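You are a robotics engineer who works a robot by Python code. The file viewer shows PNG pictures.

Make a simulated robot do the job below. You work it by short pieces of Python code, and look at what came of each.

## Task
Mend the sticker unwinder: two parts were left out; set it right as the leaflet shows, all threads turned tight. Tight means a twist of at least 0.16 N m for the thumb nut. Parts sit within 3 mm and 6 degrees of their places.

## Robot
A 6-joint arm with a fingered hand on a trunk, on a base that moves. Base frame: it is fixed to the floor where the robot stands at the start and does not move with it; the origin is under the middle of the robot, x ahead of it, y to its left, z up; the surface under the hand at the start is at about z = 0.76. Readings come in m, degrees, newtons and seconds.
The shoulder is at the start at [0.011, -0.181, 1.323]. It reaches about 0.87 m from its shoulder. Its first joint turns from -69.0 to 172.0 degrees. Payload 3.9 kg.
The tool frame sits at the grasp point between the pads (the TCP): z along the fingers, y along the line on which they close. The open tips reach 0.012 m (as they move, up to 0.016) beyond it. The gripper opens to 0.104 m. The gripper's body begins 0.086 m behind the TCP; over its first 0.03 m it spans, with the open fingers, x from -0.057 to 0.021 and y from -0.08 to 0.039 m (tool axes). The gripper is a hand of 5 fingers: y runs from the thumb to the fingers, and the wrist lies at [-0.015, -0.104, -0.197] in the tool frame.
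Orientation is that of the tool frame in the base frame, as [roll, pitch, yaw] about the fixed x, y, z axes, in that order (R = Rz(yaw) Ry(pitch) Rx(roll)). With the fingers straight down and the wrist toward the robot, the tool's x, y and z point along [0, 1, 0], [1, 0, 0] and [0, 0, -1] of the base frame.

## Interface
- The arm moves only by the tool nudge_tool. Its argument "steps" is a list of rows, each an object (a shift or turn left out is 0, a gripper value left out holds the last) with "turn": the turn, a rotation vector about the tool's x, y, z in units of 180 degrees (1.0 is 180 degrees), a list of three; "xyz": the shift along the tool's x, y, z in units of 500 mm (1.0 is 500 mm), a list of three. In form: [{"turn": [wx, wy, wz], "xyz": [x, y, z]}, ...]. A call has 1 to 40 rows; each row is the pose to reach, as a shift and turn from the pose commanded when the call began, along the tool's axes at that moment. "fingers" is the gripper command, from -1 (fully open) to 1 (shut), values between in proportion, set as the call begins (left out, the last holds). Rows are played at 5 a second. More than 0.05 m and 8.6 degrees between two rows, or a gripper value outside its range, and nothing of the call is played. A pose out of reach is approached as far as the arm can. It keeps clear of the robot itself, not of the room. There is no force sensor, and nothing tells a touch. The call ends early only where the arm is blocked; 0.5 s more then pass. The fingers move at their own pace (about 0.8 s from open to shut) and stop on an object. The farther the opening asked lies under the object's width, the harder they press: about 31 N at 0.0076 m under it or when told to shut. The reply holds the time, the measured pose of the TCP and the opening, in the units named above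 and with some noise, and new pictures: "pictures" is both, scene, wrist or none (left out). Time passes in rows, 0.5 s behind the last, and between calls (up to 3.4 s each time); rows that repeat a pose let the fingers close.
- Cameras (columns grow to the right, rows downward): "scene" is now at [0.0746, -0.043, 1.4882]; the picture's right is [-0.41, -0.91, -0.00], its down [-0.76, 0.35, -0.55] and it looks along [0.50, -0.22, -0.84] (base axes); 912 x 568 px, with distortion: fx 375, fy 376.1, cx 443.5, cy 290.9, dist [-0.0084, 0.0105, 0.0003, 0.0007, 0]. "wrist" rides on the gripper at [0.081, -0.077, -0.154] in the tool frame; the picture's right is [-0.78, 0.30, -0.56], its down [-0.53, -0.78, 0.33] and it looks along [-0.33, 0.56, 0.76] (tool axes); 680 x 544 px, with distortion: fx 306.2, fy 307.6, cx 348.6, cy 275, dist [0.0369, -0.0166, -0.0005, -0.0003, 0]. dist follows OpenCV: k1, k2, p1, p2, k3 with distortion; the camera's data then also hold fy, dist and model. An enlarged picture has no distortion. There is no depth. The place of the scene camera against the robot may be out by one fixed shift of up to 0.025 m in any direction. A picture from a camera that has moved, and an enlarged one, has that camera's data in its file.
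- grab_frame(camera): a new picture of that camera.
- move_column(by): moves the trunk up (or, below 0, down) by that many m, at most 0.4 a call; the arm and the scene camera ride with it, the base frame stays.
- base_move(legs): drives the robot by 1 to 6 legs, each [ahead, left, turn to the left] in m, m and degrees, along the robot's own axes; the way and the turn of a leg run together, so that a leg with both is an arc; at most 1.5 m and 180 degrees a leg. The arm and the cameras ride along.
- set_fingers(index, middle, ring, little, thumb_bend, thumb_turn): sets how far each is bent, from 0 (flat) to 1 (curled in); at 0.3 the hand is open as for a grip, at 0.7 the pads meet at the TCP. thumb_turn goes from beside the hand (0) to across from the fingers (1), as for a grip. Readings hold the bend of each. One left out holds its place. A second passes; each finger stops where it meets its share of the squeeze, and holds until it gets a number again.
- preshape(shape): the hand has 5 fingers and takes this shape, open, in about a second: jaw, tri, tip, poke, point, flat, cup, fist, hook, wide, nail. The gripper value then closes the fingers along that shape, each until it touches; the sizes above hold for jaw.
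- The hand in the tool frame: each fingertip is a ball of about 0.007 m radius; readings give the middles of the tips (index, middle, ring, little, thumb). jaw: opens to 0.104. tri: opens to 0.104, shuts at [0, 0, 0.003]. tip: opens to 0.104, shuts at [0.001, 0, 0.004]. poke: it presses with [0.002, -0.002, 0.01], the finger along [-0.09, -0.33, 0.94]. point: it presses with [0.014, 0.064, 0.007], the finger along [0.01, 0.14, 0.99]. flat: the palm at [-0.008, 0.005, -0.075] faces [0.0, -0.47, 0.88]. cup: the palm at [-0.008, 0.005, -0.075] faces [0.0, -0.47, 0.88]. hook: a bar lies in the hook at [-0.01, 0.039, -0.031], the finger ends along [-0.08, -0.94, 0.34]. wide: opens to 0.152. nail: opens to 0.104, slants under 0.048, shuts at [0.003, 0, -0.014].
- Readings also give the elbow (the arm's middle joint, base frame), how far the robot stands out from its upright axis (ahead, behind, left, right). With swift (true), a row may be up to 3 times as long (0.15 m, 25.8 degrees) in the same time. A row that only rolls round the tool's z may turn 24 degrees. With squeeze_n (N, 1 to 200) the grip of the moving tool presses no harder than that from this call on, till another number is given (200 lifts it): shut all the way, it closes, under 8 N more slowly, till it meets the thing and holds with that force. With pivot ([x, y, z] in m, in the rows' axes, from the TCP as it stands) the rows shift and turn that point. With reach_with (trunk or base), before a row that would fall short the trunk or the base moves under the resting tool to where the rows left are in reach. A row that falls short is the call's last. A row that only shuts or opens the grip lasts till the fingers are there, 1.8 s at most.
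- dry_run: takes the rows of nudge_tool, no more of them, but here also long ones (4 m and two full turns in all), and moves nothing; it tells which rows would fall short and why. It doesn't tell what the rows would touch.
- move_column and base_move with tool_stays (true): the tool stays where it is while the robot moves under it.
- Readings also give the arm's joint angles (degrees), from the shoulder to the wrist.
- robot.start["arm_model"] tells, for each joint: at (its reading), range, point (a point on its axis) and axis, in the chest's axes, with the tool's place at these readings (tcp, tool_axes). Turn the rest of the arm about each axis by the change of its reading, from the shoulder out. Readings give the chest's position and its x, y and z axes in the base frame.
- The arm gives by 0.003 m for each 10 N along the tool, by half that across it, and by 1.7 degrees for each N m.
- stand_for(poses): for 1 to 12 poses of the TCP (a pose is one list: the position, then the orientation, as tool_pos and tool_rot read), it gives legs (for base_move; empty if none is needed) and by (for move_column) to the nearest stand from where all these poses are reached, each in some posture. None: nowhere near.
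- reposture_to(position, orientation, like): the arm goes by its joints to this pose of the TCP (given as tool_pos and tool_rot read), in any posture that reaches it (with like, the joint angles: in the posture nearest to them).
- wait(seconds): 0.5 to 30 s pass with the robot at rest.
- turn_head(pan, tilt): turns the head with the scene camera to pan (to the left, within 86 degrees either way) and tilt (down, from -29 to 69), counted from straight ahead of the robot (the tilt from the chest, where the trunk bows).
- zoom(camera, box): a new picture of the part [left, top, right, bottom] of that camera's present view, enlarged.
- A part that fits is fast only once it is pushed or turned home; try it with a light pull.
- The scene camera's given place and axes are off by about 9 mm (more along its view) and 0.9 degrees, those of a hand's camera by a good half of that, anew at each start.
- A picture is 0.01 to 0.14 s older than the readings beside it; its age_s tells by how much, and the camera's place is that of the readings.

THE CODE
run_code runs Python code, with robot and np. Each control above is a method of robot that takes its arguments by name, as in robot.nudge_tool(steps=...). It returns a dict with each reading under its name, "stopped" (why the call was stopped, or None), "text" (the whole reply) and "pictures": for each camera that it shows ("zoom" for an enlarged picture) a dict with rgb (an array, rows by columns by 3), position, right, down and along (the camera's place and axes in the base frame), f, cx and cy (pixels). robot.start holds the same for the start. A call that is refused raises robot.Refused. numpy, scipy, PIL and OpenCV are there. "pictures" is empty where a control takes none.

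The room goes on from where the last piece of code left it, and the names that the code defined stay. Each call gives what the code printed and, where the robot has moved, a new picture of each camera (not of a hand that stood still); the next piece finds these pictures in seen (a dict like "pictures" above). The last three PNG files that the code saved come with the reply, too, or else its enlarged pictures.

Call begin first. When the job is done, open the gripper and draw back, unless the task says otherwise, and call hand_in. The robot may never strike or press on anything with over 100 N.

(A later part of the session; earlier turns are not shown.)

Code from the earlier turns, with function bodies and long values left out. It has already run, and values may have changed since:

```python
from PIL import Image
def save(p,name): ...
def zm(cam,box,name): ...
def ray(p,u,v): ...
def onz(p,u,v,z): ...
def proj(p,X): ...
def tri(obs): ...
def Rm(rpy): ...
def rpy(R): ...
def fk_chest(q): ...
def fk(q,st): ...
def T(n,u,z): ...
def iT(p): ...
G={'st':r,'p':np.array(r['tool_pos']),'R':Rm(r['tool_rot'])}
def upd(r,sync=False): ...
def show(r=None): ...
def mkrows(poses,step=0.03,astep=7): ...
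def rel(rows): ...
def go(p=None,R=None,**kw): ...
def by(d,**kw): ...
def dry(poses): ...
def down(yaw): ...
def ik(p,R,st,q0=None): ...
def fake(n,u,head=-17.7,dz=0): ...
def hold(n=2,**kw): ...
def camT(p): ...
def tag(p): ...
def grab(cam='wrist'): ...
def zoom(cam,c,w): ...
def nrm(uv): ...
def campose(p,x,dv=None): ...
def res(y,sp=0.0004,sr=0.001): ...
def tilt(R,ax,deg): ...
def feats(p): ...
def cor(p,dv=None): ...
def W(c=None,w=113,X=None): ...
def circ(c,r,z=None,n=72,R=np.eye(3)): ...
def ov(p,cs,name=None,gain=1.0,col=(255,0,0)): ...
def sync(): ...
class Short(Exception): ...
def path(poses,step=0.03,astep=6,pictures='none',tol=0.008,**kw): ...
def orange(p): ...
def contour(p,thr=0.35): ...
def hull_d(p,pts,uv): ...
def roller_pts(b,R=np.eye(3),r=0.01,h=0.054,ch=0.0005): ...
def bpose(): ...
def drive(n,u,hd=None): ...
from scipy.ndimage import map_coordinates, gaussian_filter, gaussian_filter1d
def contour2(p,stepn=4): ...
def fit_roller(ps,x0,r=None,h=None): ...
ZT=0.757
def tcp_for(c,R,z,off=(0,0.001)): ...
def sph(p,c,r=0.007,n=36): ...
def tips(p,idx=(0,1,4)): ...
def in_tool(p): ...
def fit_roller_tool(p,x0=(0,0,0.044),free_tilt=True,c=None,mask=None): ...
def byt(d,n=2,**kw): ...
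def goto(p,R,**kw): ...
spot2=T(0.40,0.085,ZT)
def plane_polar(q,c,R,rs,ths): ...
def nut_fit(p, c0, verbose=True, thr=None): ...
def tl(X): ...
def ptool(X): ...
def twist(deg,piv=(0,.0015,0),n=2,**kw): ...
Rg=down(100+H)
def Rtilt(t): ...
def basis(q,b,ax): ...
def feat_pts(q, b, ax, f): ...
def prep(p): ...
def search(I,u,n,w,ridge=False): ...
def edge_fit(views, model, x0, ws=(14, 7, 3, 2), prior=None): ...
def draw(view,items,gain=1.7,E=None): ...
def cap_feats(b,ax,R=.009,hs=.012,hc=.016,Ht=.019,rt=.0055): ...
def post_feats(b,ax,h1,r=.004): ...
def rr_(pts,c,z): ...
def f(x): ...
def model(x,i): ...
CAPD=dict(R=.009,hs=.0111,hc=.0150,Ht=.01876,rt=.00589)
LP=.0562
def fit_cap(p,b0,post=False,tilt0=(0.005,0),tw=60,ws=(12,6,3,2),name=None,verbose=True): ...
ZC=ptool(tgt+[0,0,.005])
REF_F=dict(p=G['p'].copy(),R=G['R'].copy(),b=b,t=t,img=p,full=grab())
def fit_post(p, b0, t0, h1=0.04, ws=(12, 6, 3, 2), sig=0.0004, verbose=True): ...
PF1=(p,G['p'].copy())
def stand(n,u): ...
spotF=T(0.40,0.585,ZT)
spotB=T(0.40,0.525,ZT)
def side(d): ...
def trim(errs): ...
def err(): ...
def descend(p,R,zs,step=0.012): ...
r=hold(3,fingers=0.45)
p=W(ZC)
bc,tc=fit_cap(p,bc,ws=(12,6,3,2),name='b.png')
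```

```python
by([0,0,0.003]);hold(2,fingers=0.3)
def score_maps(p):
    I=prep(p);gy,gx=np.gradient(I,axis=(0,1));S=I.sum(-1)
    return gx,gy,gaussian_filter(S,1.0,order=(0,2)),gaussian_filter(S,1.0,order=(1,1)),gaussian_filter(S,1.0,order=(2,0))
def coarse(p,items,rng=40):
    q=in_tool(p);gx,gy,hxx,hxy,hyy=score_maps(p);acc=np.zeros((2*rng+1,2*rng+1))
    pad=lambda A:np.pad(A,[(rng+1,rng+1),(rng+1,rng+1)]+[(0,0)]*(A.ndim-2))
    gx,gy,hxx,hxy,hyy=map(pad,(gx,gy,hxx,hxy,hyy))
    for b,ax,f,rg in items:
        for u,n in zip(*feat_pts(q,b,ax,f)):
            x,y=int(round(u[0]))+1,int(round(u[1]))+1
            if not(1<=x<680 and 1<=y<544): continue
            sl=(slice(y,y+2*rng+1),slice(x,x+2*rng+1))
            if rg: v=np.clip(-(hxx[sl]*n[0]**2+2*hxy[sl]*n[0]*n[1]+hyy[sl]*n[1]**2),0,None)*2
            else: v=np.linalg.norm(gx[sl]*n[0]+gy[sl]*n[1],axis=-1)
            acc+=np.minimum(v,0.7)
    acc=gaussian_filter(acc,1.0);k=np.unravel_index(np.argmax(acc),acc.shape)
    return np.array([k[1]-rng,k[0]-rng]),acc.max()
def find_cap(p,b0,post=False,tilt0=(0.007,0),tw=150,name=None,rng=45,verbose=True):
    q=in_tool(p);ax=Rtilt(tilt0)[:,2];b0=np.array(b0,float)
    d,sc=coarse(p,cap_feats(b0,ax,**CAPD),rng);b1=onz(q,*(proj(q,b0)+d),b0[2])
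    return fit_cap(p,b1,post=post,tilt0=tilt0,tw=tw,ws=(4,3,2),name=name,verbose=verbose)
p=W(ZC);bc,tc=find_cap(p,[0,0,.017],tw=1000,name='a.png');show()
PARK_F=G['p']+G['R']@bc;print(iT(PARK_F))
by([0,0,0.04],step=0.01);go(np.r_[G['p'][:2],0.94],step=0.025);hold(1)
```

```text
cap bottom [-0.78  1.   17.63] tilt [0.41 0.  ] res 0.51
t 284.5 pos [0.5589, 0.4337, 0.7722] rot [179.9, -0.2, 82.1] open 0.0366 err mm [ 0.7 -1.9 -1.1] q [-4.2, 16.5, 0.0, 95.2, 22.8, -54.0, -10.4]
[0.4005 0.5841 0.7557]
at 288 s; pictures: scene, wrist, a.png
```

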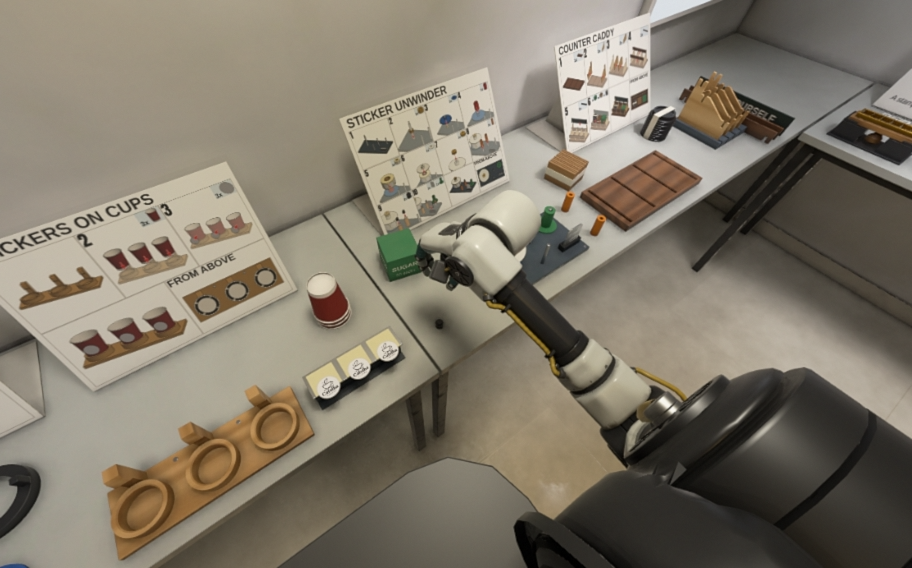

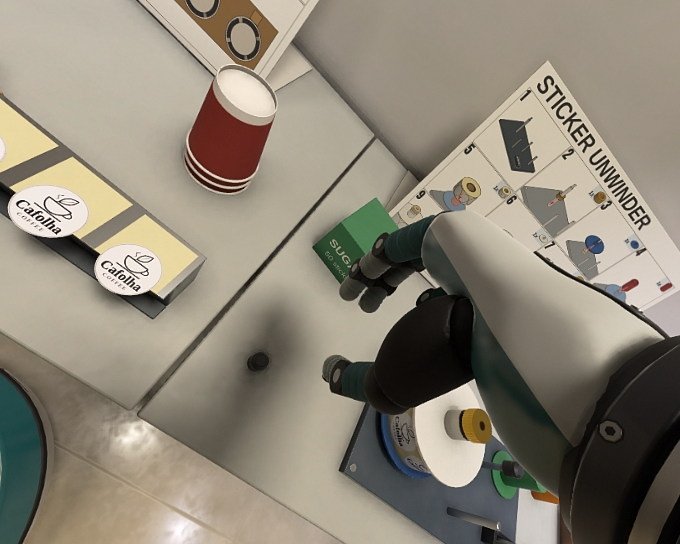

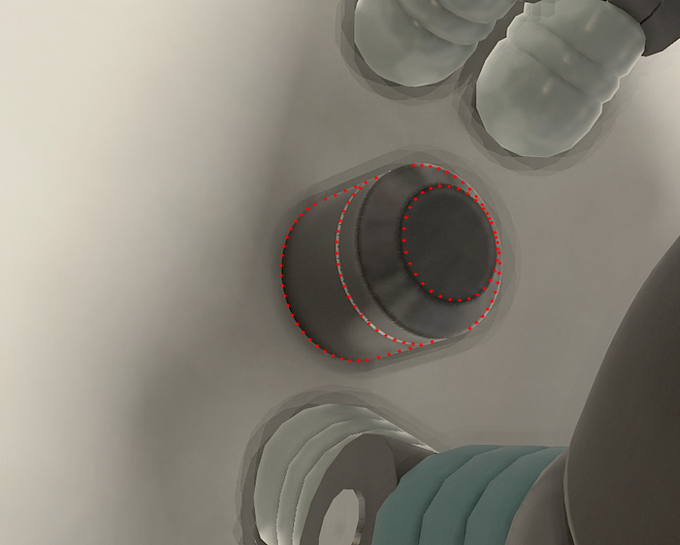

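```python
stand(-0.015,0.58);print(iT(G['p']))
cB=T(0.463,0.2625,0.844)
print(dry([(tcp_for(cB,Rg,0.92),Rg),(tcp_for(cB,Rg,0.83),Rg)]))
descend(tcp_for(cB,Rg,0.9),Rg,[0.94,0.90,0.88,0.866],step=0.02);show()
c0=tl(cB-[0,0,.0188]);p=W(ptool(c0+[0,0,.005]));b,t=find_cap(p,c0,post=True,name='a.png',rng=60)
```

```text
None [-0.0094  0.5803 -0.1   ]
[0.4125 0.274  0.9393]
every row is in reach
fingertips at the last pose, as now bent (base frame): [[0.545, 0.112, 0.826], [0.543, 0.095, 0.827], [0.509, 0.084, 0.886], [0.505, 0.073, 0.892], [0.493, 0.111, 0.827]]
errs [[0.6, -4.0, 0.7], [-0.3, -3.7, 1.5], [-0.8, -2.6, 1.6], [-0.9, -2.7, 1.5]]
t 295.8 pos [0.519, 0.1068, 0.8675] rot [-179.9, -0.1, 82.4] open 0.0366 err mm [-0.2  0.3 -0. ] q [4.7, 20.7, 0.0, 101.6, 25.2, -68.5, -5.9]
cap bottom [ 0.81  3.3  42.63] tilt [ 0.45 -0.05] res 0.24
at 296 s; pictures: scene, wrist, a.png
```

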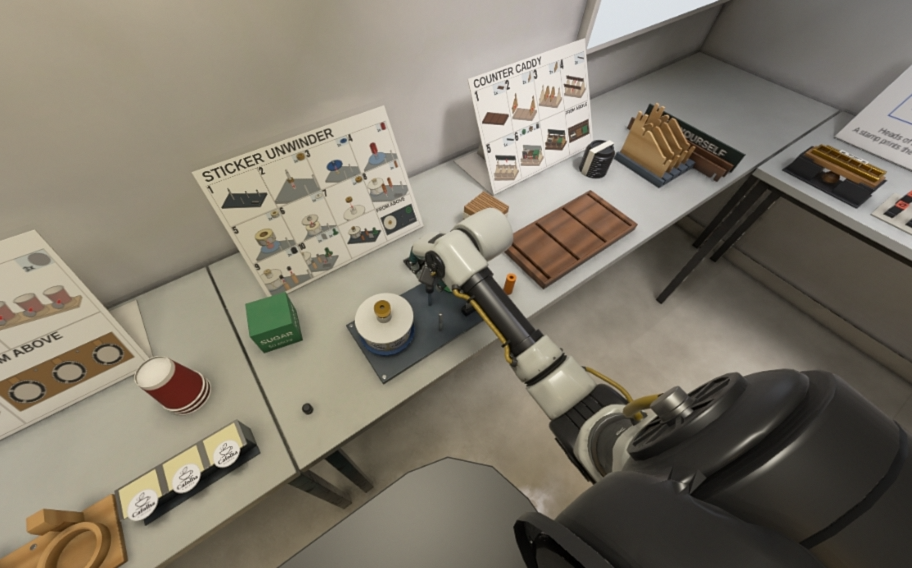

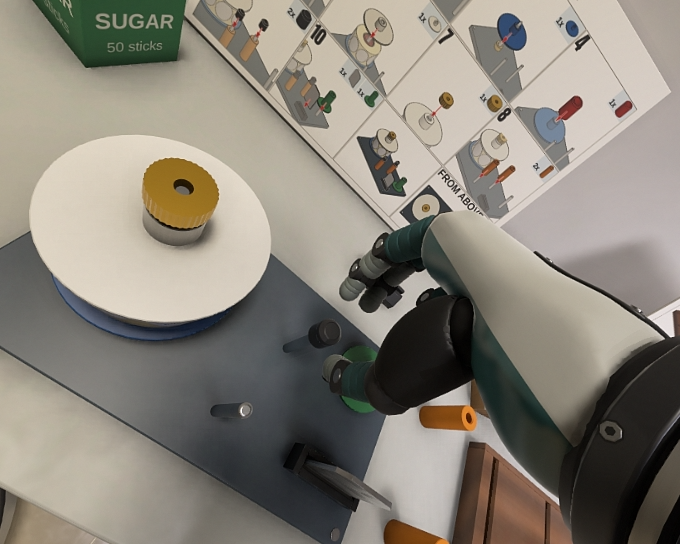

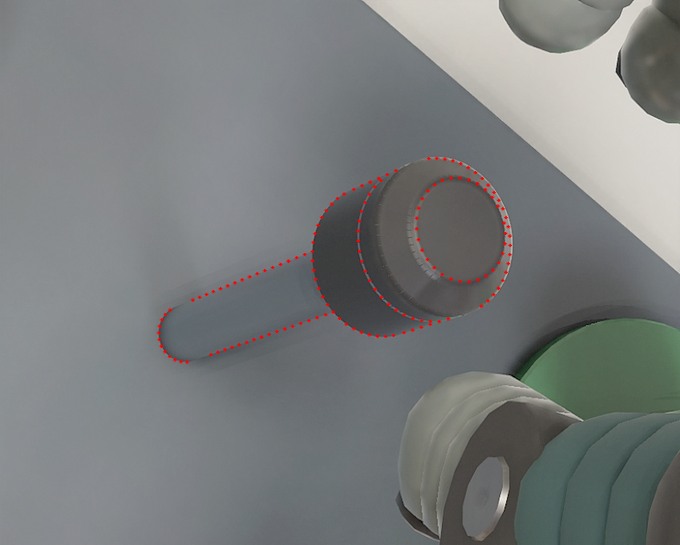

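```python
tgt=np.array([0.0002,.0008,.0148])
byt([b[0]-tgt[0],b[1]-tgt[1],0]);go(G['p']+G['R']@np.array([0,0,b[2]-tgt[2]]),step=0.007);hold(2)
p=W(ZC);b,t=find_cap(p,tgt,post=True)
if np.linalg.norm(b-tgt)>0.0006:
    byt((b-tgt)*0.7);hold(1);p=W(ZC);b,t=find_cap(p,tgt,post=True)
assert np.linalg.norm(b-tgt)<0.0015
REF_B=dict(p=G['p'].copy(),R=G['R'].copy(),b=b,t=t,img=p,full=grab())
hold(1,fingers=1,squeeze_n=7);hold(2);r=hold(3,fingers=1,squeeze_n=15);print(r['opening'],r['fingertips'])
p=W(ZC);b,t=find_cap(p,b,post=True,name='a.png');show()
pb=b-Rtilt(t)[:,2]*LP;tF=t.copy();bc=b.copy();z0=G['p'][2]
for i in range(5):
    by([0,0,0.0015]);r=hold(1);p=W(ZC);print('cmd',round((G['p'][2]-z0)*1e3,1),'read',round((r['tool_pos'][2]-z0)*1e3,1),r['opening'])
    pb=fit_post(p,pb+[0,0,.0007],tF);bc,tc=find_cap(p,b,name='b.png');print('  gap',round((pb[2]-bc[2])*1e3,2))
```

```text
cap bottom [-0.71  1.05 14.67] tilt [0.58 0.09] res 0.29
cap bottom [ 0.32  0.86 15.2 ] tilt [0.57 0.1 ] res 0.3
0.0065 [[0.0089, 0.0101, 0.0044], [-0.0094, 0.0052, 0.003], [-0.0259, -0.0047, -0.0657], [-0.0372, -0.0052, -0.0699], [-0.0002, -0.015, 0.003]]
cap bottom [ 1.28  0.43 14.29] tilt [ 0.52 -0.01] res 0.42
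t 303.0 pos [0.5213, 0.1073, 0.8395] rot [-179.9, -0.1, 82.4] open 0.0065 err mm [-0.6  1.2 -0.3] q [4.9, 18.9, 0.0, 96.7, 24.4, -64.3, -8.4]
cmd 1.5 read -0.1 0.0066
post base [ 1.29 -0.05 70.43] res 0.24
cap bottom [ 1.14  0.65 14.66] tilt [0.31 0.05] res 0.64
  gap 55.76
cmd 3.0 read -0.5 0.0062
post base [ 1.34  0.   70.81] res 0.23
cap bottom [ 1.05  0.85 15.4 ] tilt [0.37 0.19] res 0.47
  gap 55.41
cmd 4.5 read 5.0 0.0061
post base [ 0.88 -0.48 75.1 ] res 0.03
cap bottom [ 0.83  0.56 14.78] tilt [2.78 0.  ] res 0.52
  gap 60.33
cmd 6.0 read 4.4 0.0066
post base [ 1.16 -0.21 75.94] res 0.22
cap bottom [ 1.57  0.31 14.56] tilt [2.13 0.29] res 0.52
  gap 61.39
cmd 7.5 read 5.3 0.0061
post base [ 1.36 -0.02 77.22] res 0.27
cap bottom [ 1.52  0.81 14.89] tilt [ 3.26 -0.57] res 0.69
  gap 62.34
at 308 s; pictures: scene, wrist, a.png, b.png
```

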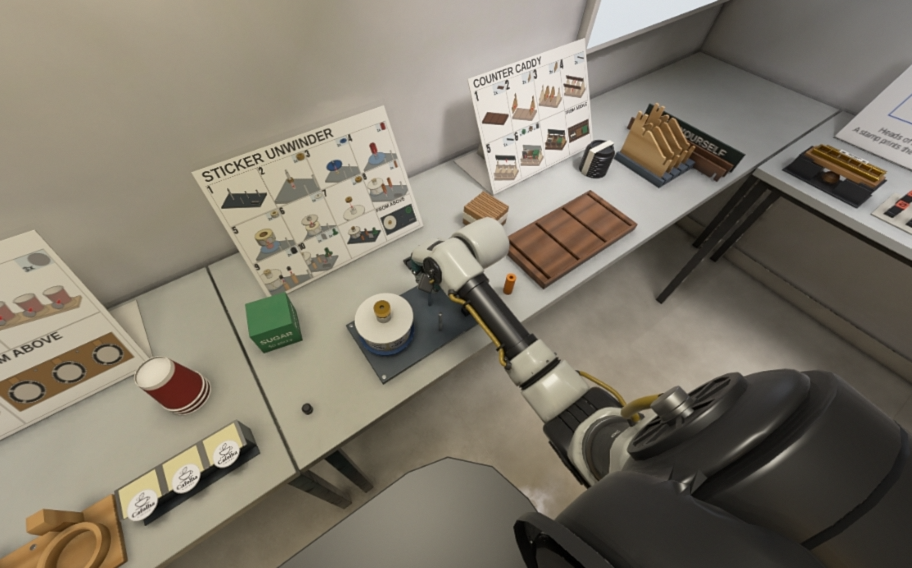

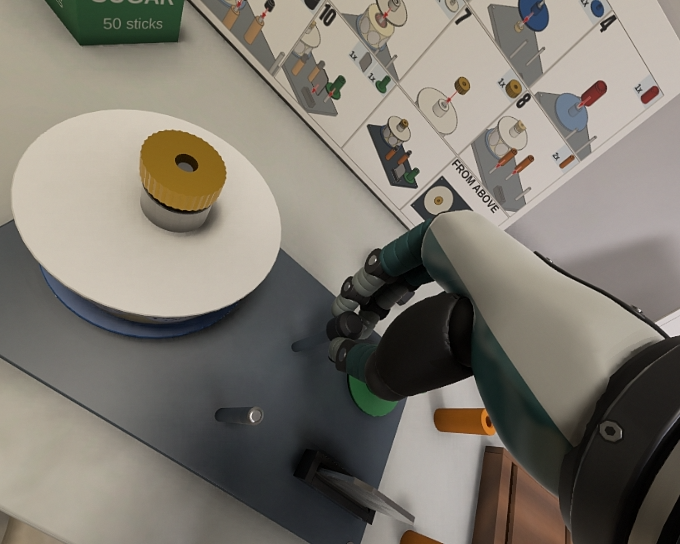

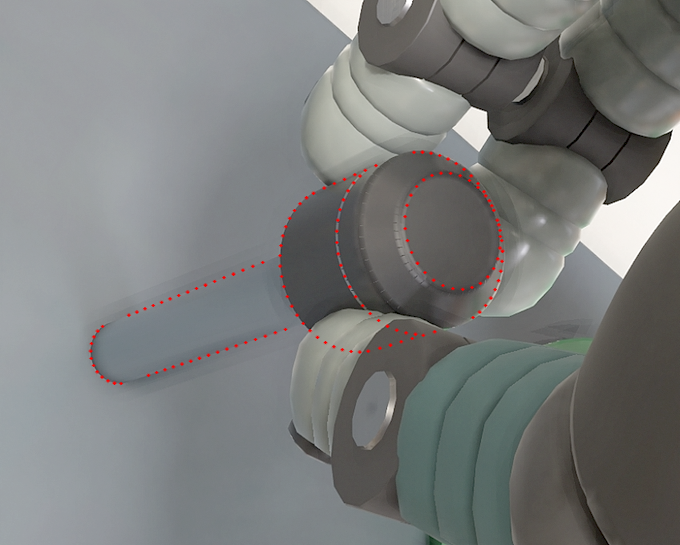

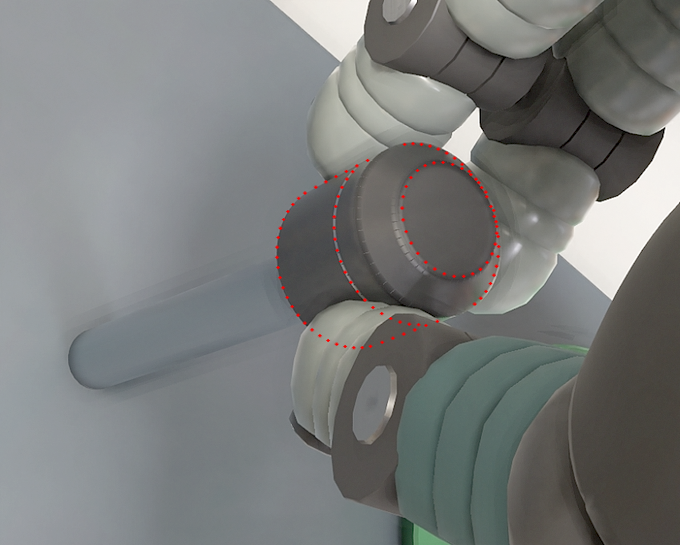

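```python
def ft(): return np.round(np.array(G['st']['fingertips'])[[0,1,4]].ravel()*1e3,1)
r=hold(3,fingers=1,squeeze_n=8);print(r['opening'],ft());p=W(ZC);bc,tc=find_cap(p,b,tw=60)
for i in range(3):
    by([0,0,0.003],step=0.0015);r=hold(1);p=W(ZC);print('cmd',round((G['p'][2]-z0)*1e3,1),'read',round((r['tool_pos'][2]-z0)*1e3,1),r['opening'],ft())
    bc,tc=find_cap(p,b,name='a.png',tw=60)
by([0,0,0.022],step=0.005);r=hold(1);p=W(ZC+[-15,0],130);bc,tc=find_cap(p,b,name='b.png',tw=60);print(r['opening'],ft());PB1=(p,G['p'].copy())
```

```text
0.0062 [  8.9   9.3   4.1  -9.7   6.    4.6  -0.6 -14.8   3.4]
cap bottom [ 1.33  0.56 14.69] tilt [ 3.26 -3.95] res 0.74
cmd 10.5 read 9.0 0.0055 [  8.9   9.3   4.1  -9.7   6.    4.6   1.6 -15.    3.4]
cap bottom [ 1.86  0.37 14.91] tilt [ 1.92 -2.53] res 0.71
cmd 13.5 read 12.2 0.0076 [  8.9   9.3   4.1  -8.6   5.7   2.2   0.  -14.7   2.9]
cap bottom [ 1.79  0.97 14.58] tilt [ 1.15 -2.05] res 0.66
cmd 16.5 read 15.7 0.0076 [  8.9   9.3   4.1  -8.6   5.7   2.2   0.  -14.7   2.9]
cap bottom [ 1.51  0.74 14.57] tilt [ 2.12 -3.2 ] res 0.6
cap bottom [ 1.52  0.76 14.65] tilt [ 2.19 -3.02] res 0.7
0.0076 [  8.9   9.3   4.1  -8.6   5.7   2.2   0.  -14.7   2.9]
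at 315 s; pictures: scene, wrist, a.png, b.png
```

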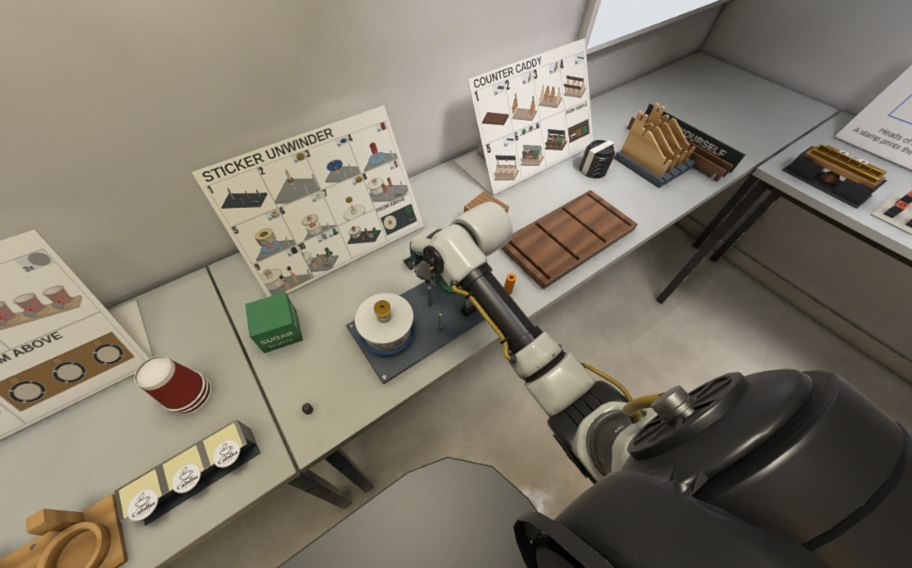

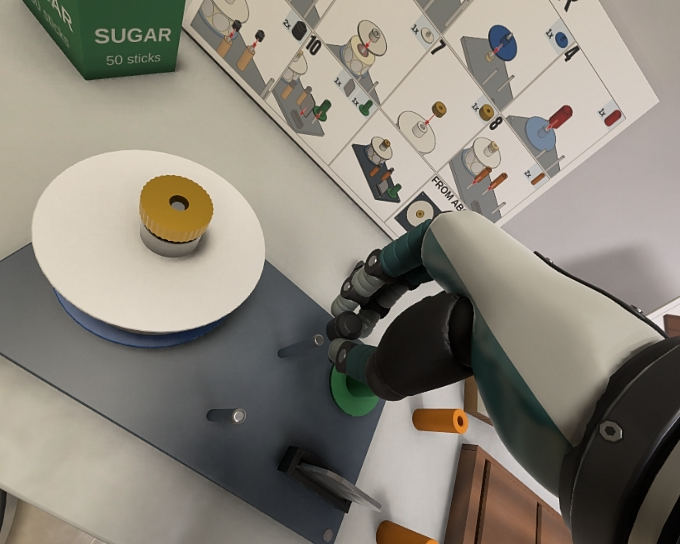

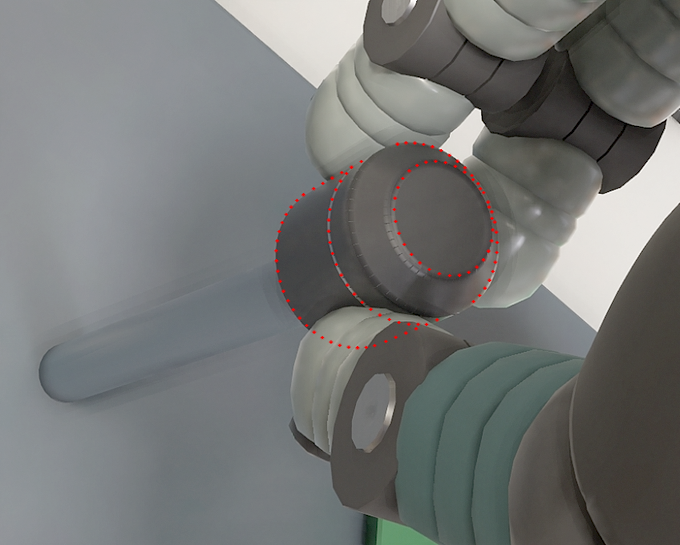

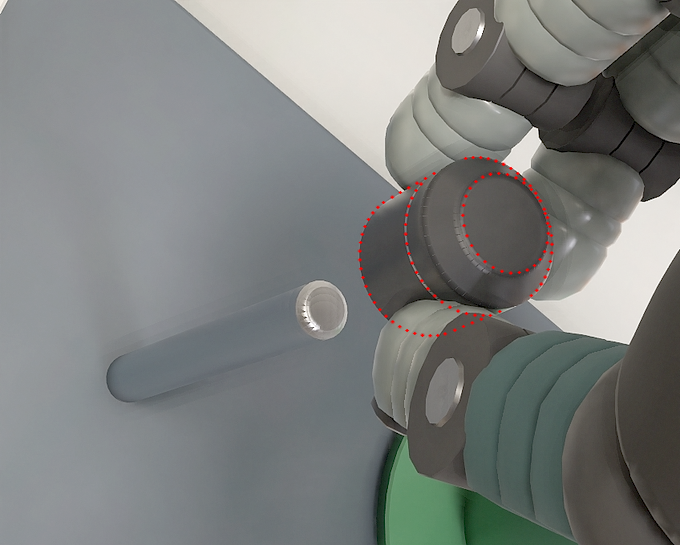

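```python
go(np.r_[G['p'][:2],0.94],step=0.015);goto(T(0.41,0.27,0.94),Rg,step=0.015);p=W(ZC);bc,tc=find_cap(p,bc,tw=60)
stand(-0.02,0.83);print(iT(G['p']))
spotB=T(0.40,0.525,ZT)
print(dry([(tcp_for(spotB,Rg,0.90),Rg),(tcp_for(spotB,Rg,0.77),Rg)]))
Wc=cor(grab());p=W(ZC);bc,tc=find_cap(p,bc,tw=60,name='a.png')
ov(Wc,[circ(spotB,.009,n=12),circ(PARK_F,.009,n=12)],'b.png')
```

```text
cap bottom [ 1.49  1.01 14.83] tilt [ 1.53 -2.68] res 0.7
None [-0.0221  0.8262  0.1   ]
[0.397  0.524  0.9405]
every row is in reach
fingertips at the last pose, as now bent (base frame): [[0.551, 0.386, 0.764], [0.545, 0.368, 0.766], [0.532, 0.354, 0.835], [0.529, 0.342, 0.84], [0.525, 0.38, 0.766]]
cap bottom [ 2.32 -0.4  12.59] tilt [ 2.69 -3.65] res 0.4
at 320 s; pictures: scene, wrist, a.png, b.png
```

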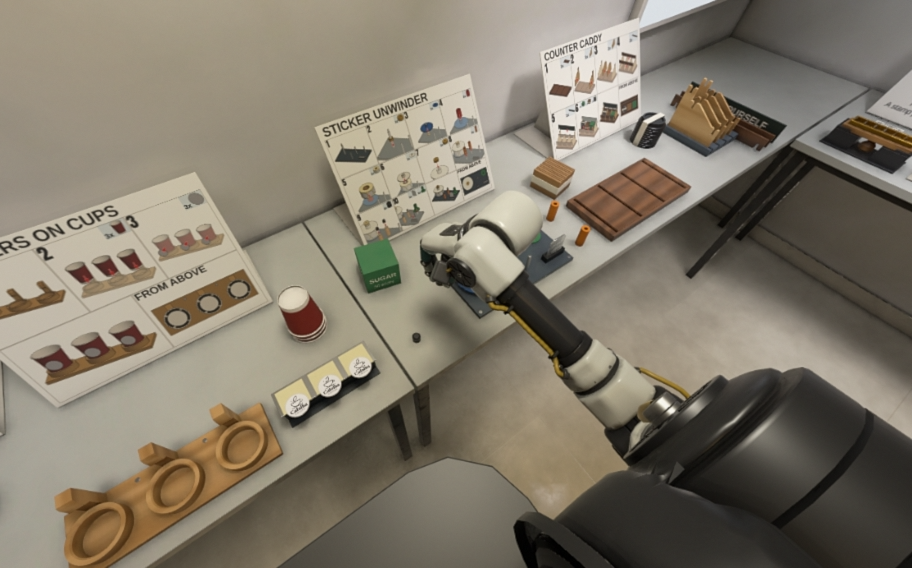

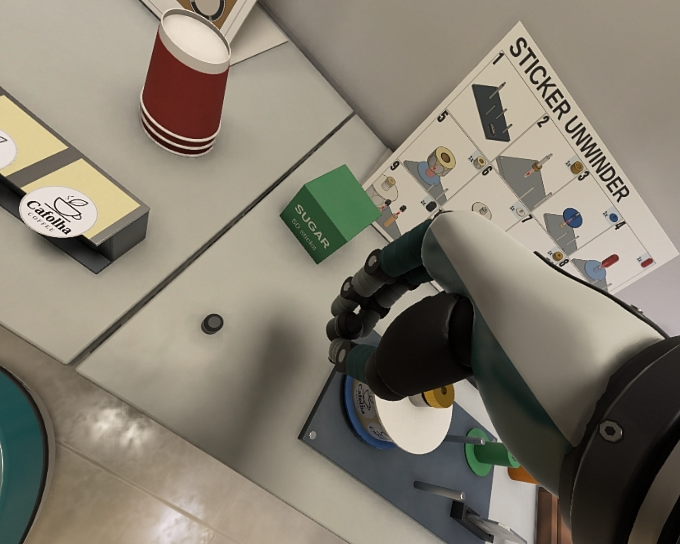

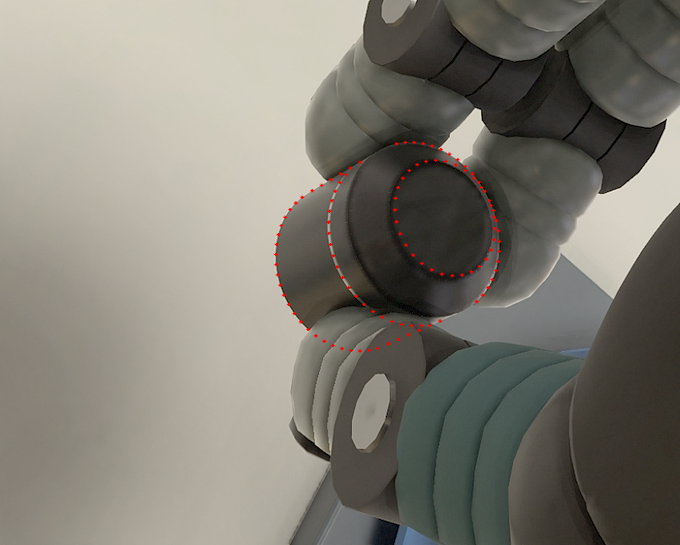

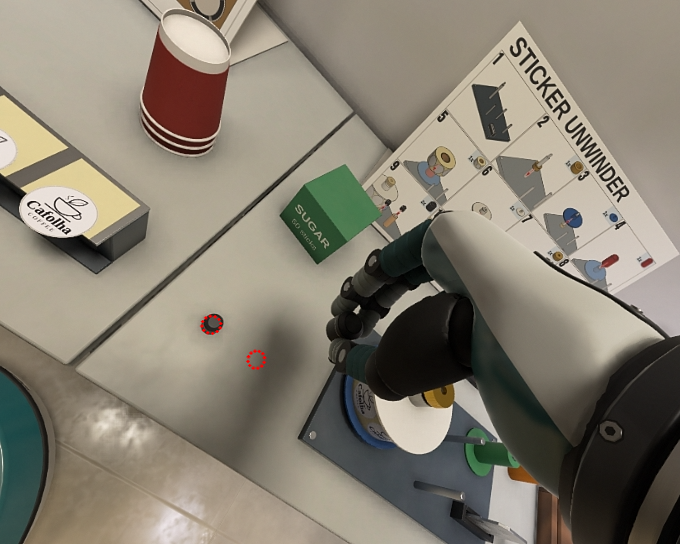

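```python
spotB=T(0.40,0.533,ZT)
descend(tcp_for(spotB,Rg,0.9),Rg,[0.90,0.85,0.815,0.795,0.782],step=0.02);show()
for zz in [0.776,0.7735,0.772]:
    goto(np.r_[G['p'][:2],zz],Rg,step=0.003);print(np.round(err()*1e3,1),end=' ');p=W(ZC);bc,tc=find_cap(p,[.0015,.0007,.0146],tw=60,name='a.png')
hold(2,fingers=1,squeeze_n=3)
r=hold(3,fingers=0.45);print(r['opening']);by([0,0,0.003]);hold(2,fingers=0.3)
p=W(ZC);bc,tc=find_cap(p,[0,0,.018],tw=1000,name='b.png');show()
PARK_B=G['p']+G['R']@bc;print(iT(PARK_B))
```

```text
errs [[1.1, 0.3, -0.4], [0.7, 0.4, 1.1], [1.6, 0.7, 1.9], [-0.6, 0.3, 0.1], [0.9, -0.1, 1.4]]
t 326.9 pos [0.543, 0.3863, 0.7834] rot [-179.9, -0.3, 82.5] open 0.0076 err mm [ 0.3 -0.4  0.3] q [-4.7, 15.6, 0.0, 97.7, 21.3, -55.9, -9.5]
[ 0.1 -2.4 -0.5] cap bottom [ 2.01  1.38 15.22] tilt [0.31 0.13] res 0.94
[-1.1 -1.2 -1.4] cap bottom [ 1.77  0.53 14.3 ] tilt [ 1.17 -2.32] res 0.9
[-1.2 -1.2 -0.1] cap bottom [ 2.07  0.62 14.41] tilt [2.41 0.17] res 0.82
0.0302
cap bottom [ 2.49 -0.34 17.79] tilt [ 0.4 -0. ] res 0.46
t 334.5 pos [0.5423, 0.3861, 0.7727] rot [-180.0, -0.2, 82.4] open 0.037 err mm [-0.4 -0.6 -2.3] q [-4.5, 15.1, 0.0, 96.0, 21.3, -54.6, -10.3]
[0.3988 0.5357 0.7572]
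at 335 s; pictures: scene, wrist, a.png, b.png
```

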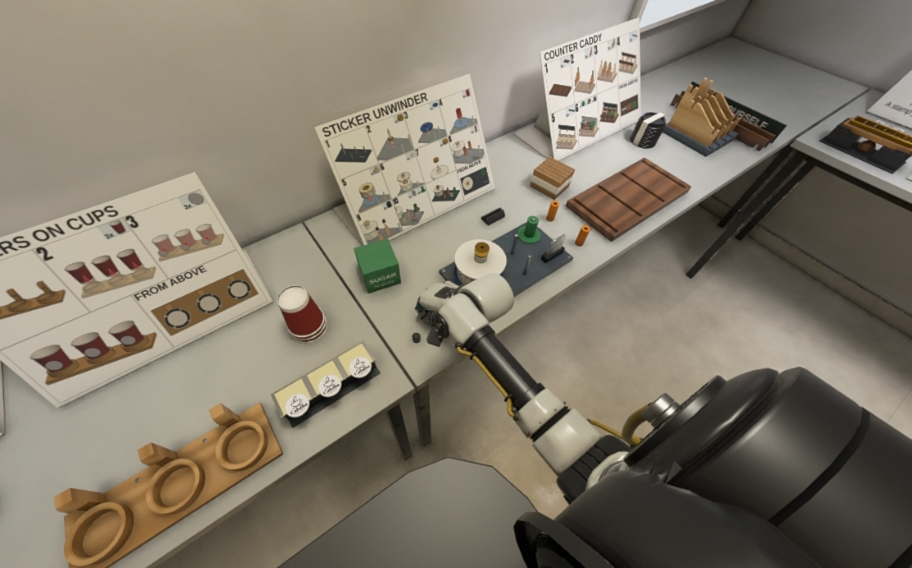

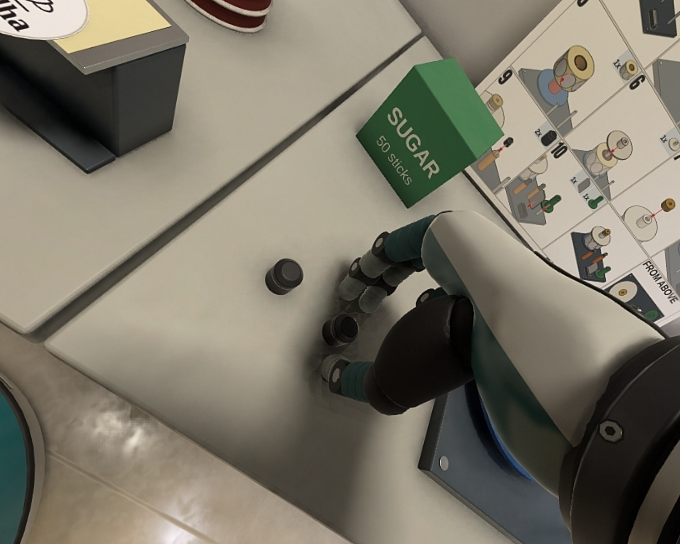

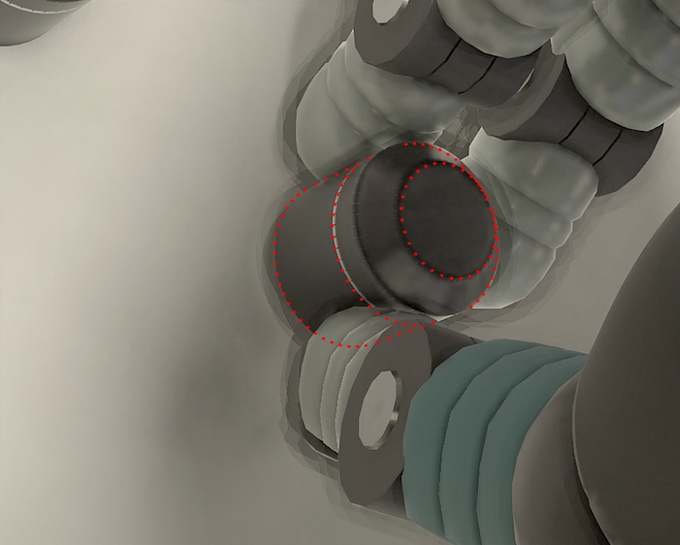

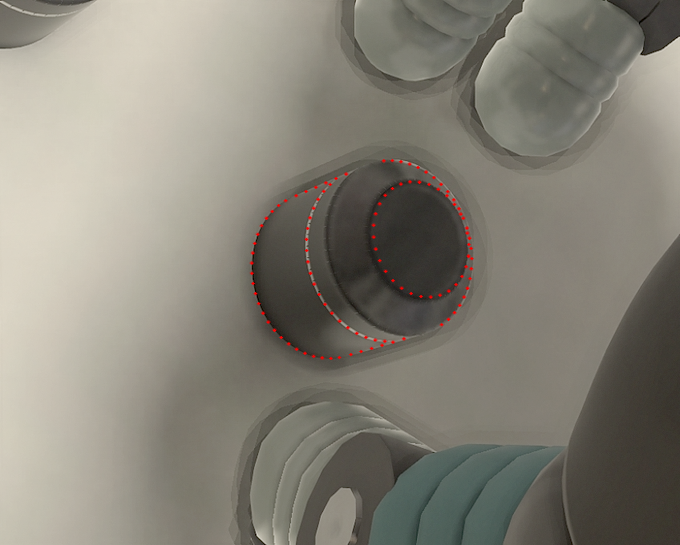

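```python
by([0,0,0.04],step=0.01);go(np.r_[G['p'][:2],0.94],step=0.025);hold(1)
stand(-0.015,0.56);print(iT(G['p']))
def bare_feats(b,ax,L,rt=.0029,ch=.0011,r=.004,base=True,h0=.006):
    fs=[(b,ax,('side',r,h0,L-.004,1,18),False),(b,ax,('side',r,h0,L-.004,-1,18),False),(b,ax,('arc',r,L-ch,-170,170,24),False)]
    if base: fs.append((b,ax,('arc',r,0,-75,75,14),False))
    return fs
ims=[]
for (p,gp),REF in [(PF1,REF_F),(PB1,REF_B)]:
    ax=Rtilt(REF['t'])[:,2];b0=REF['b']-ax*LP+REF['R'].T@(REF['p']-gp)
    q=in_tool(p);e1,e2,D=basis(q,b0,ax)
    x,e,E=edge_fit([p],lambda x,i:bare_feats(x[:3],ax,x[3]),np.r_[b0,.067],ws=(14,7,3,2),prior=lambda x:np.array([(x[:3]-b0)@e1/.0004*3]))
    print(b0*1e3,x*1e3,e);ims.append(draw(p,bare_feats(x[:3],ax,x[3])))
Image.fromarray(np.hstack(ims)).save('a.png')
descend(tcp_for(spot2,Rg,0.9),Rg,[0.94,0.90,0.86,0.84],step=0.025);show()
p=W(ptool([0,0,.055]));b,ax=fit_roller_tool(p,(0,0,.083));save(p,'b.png')
```

```text
None [-0.0139  0.5584  0.5   ]
[0.4064 0.2646 0.9383]
[  0.1173   0.162  109.3823] [  0.6681   0.6721 110.2836  67.5966] 0.21246392982685405
[  0.4095   0.2976 109.893 ] [ -0.0379  -0.1674 108.4021  66.5925] 0.2615221711069486
errs [[-0.0, 0.3, 0.5], [1.5, -0.4, 1.4], [2.1, -0.1, 1.0], [0.3, 2.1, 1.8]]
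t 346.1 pos [0.4062, -0.0383, 0.8418] rot [179.9, 0.1, 82.5] open 0.037 err mm [-1.   1.6  0.4] q [-7.6, 48.4, 0.0, 92.2, 54.7, -47.1, -11.2]
bottom [-2.43 -0.73 83.59] top [-2.2  -0.63 27.59] tilt [ 0.11 -0.24] res 0.06
at 346 s; pictures: scene, wrist, a.png, b.png
```

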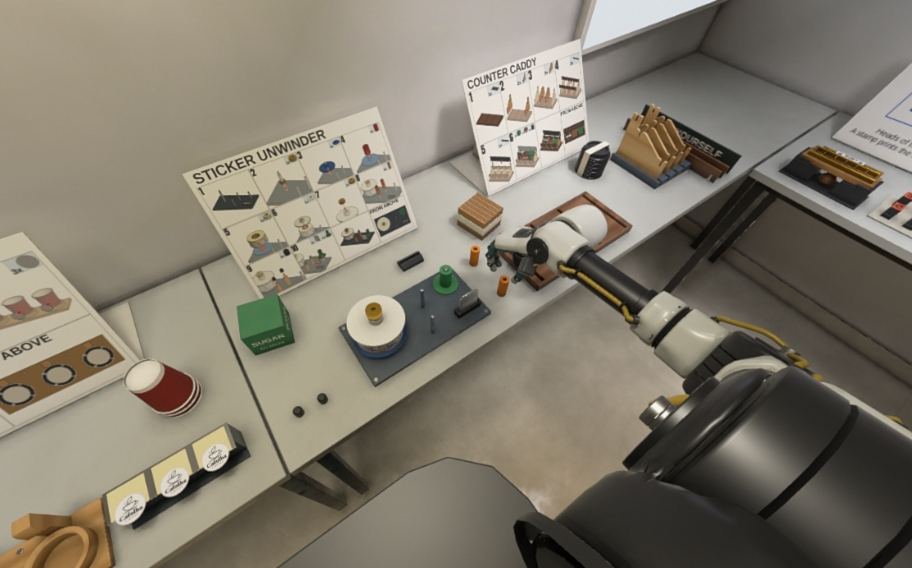

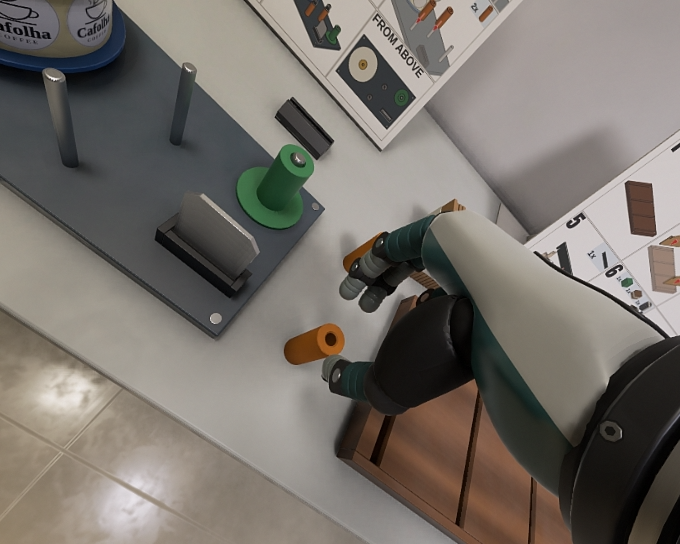

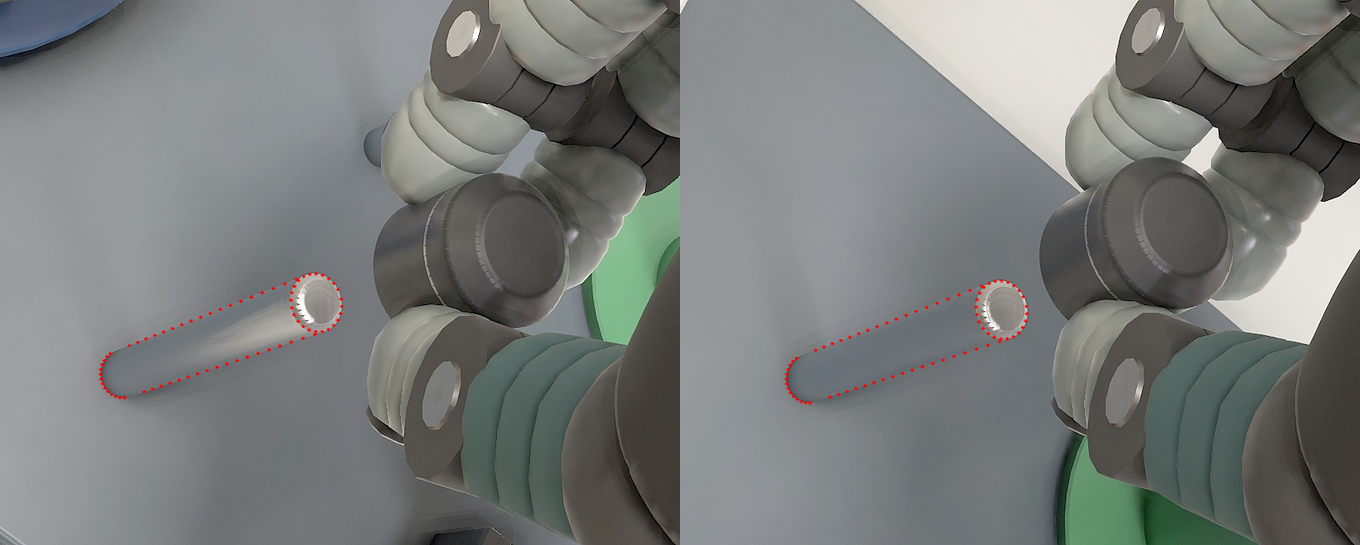

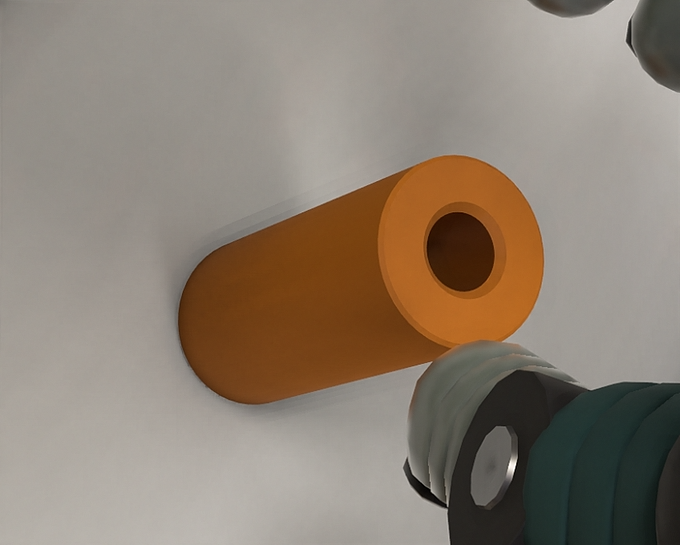

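```python
def pick_roller(b):
    tgt=np.array([0.0001,0.0009,0.0435])
    byt([b[0]-tgt[0],b[1]-tgt[1],0]);go(G['p']+G['R']@np.array([0,0,b[2]-tgt[2]]),step=0.008);hold(2)
    hold(2,fingers=0.42)
    for i in range(3):
        p=W((345,330),113);b,ax=fit_roller_tool(p)
        if np.linalg.norm((b-tgt)*[1,1,.5])<0.0006: break
        byt((b-tgt)*0.7);hold(1)
    assert np.linalg.norm(b-tgt)<0.002
    hold(1,fingers=1,squeeze_n=7);r=hold(3);print(r['opening'],ft())
    p=W((345,330),113);b,ax=fit_roller_tool(p)
    by([0,0,0.02],step=0.005);go(np.r_[G['p'][:2],0.91],step=0.015);hold(2);p=W((345,330),113);b,ax=fit_roller_tool(p);save(p,'a.png');print(G['st']['opening'],ft())
    return b,ax
b,ax=pick_roller(b)
```

```text
bottom [ 1.9   0.85 43.77] top [  2.     1.03 -12.23] tilt [ 0.18 -0.1 ] res 0.11
bottom [ 0.84  1.63 43.02] top [  0.99   1.77 -12.98] tilt [ 0.15 -0.15] res 0.08
bottom [ 0.93  1.59 43.09] top [  1.06   1.75 -12.91] tilt [ 0.16 -0.14] res 0.09
0.0154 [  8.1  13.4   4.1  -9.3  12.9   4.1   1.1 -16.5   3.1]
bottom [ 0.87  1.51 42.9 ] top [  1.08   1.58 -13.1 ] tilt [ 0.07 -0.22] res 0.12
bottom [ 2.04  1.29 43.12] top [  0.6    2.55 -12.85] tilt [1.29 1.48] res 0.27
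0.0146 [  8.4  15.5   3.9  -9.3  12.9   4.1  -0.1 -14.9   2.6]
at 358 s; pictures: scene, wrist, a.png
```

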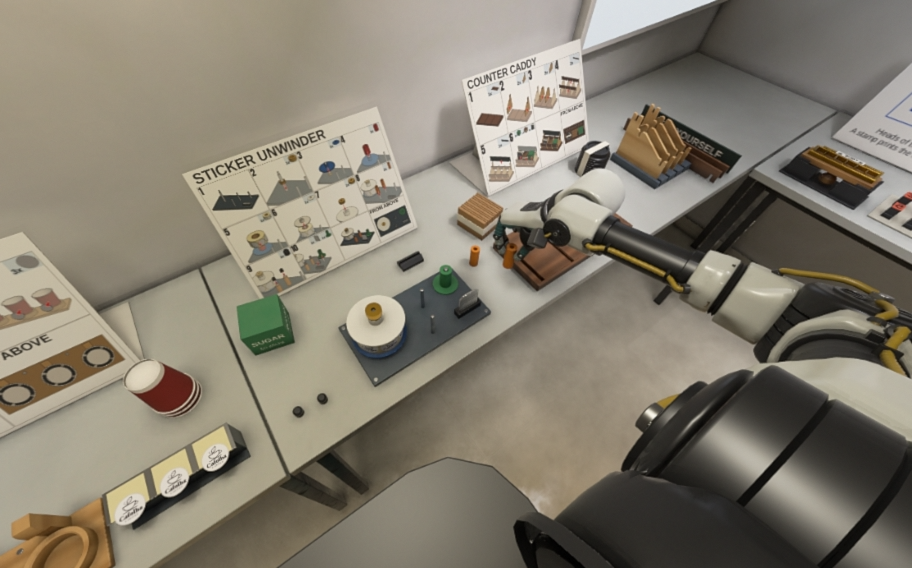

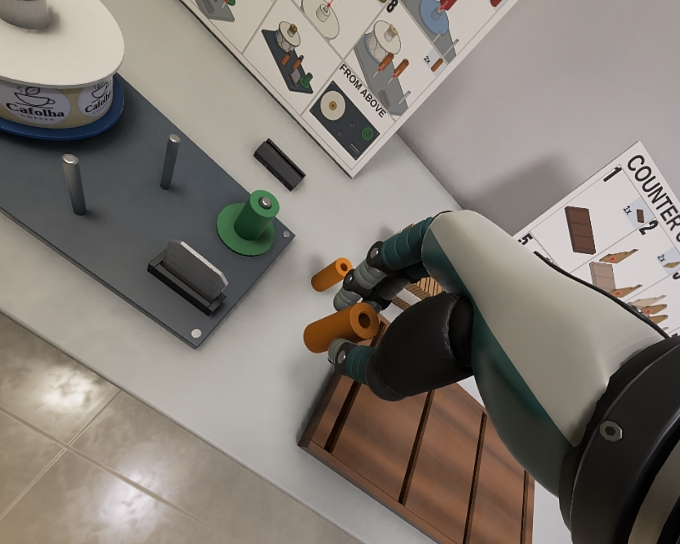

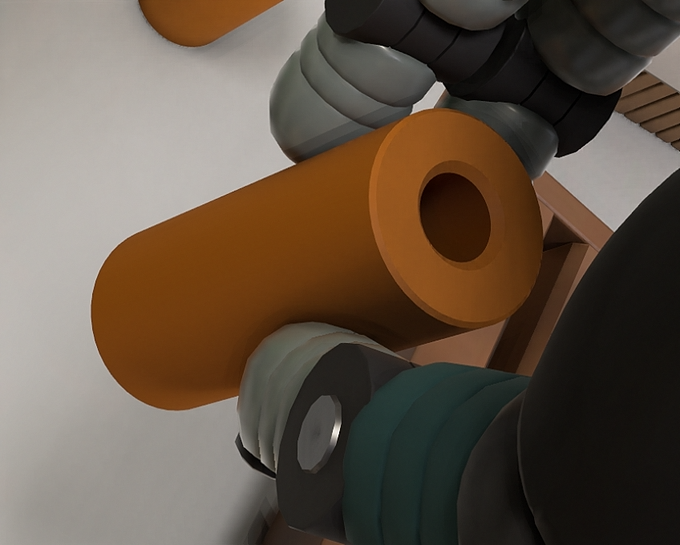

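```python
LPOST=0.0671
def ref_base(REF): return REF['p']+REF['R']@(REF['b']-Rtilt(REF['t'])[:,2]*LP)
PF,PB=ref_base(REF_F),ref_base(REF_B);print(iT(PF),iT(PB))
def world_tilt():
    u=G['R'].T@np.array([0,0,1.]);u=u+np.array([0,0.006,0]);return u/np.linalg.norm(u)
def find_post(p,b0,ax=None,name=None,sig=0.003,rng=50,L=None,extra=None):
    q=in_tool(p);ax=world_tilt() if ax is None else ax;b0=np.array(b0,float);L=L or LPOST
    d,sc=coarse(p,bare_feats(b0,ax,L),rng);b1=onz(q,*(proj(q,b0)+d),b0[2])
    x,e,E=edge_fit([p],lambda x,i:bare_feats(x,ax,L),b1,ws=(6,3,2),prior=lambda x:np.array([(x[2]-b0[2])/sig*3]))
    tip=x+ax*L
    if name: Image.fromarray(draw(p,bare_feats(x,ax,L)+(extra or []),gain=1.4)).save(name)
    print('post base',np.round(x*1e3,2),'tip',np.round(tip*1e3,2),'res',round(e,2),'(z guess',round(b0[2]*1e3,1),')');return x,tip
descend(tcp_for(PF,Rg,0.9),Rg,[0.92,0.915,0.912],step=0.015);show()
def look_roller(P,name='a.png'):
    b0=tl(P);p=W(ptool(b0+[0,0,-.035]),113);pb,tip=find_post(p,b0,name=name)
    p2=W((345,330),113);b,ax=fit_roller_tool(p2);return pb,tip,b,ax
pb,tip,b,ax=look_roller(PF)
```

```text
[0.3981 0.2767 0.7681] [0.4652 0.2602 0.7684]
errs [[-0.4, 1.0, -0.4], [-0.9, -0.2, -1.1], [-0.7, 0.9, -1.1]]
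t 363.7 pos [0.4617, 0.1436, 0.9109] rot [-180.0, 0.0, 82.5] open 0.0138 err mm [-0.   0.3 -0.2] q [-5.2, 21.5, 0.0, 121.0, 22.1, -76.3, 1.8]
post base [  1.93   1.59 141.61] tip [ 1.93  1.99 74.51] res 0.23 (z guess 143.0 )
bottom [ 0.74  1.23 43.8 ] top [  1.11   2.58 -12.19] tilt [ 1.39 -0.38] res 0.67
at 364 s; pictures: scene, wrist, a.png
```

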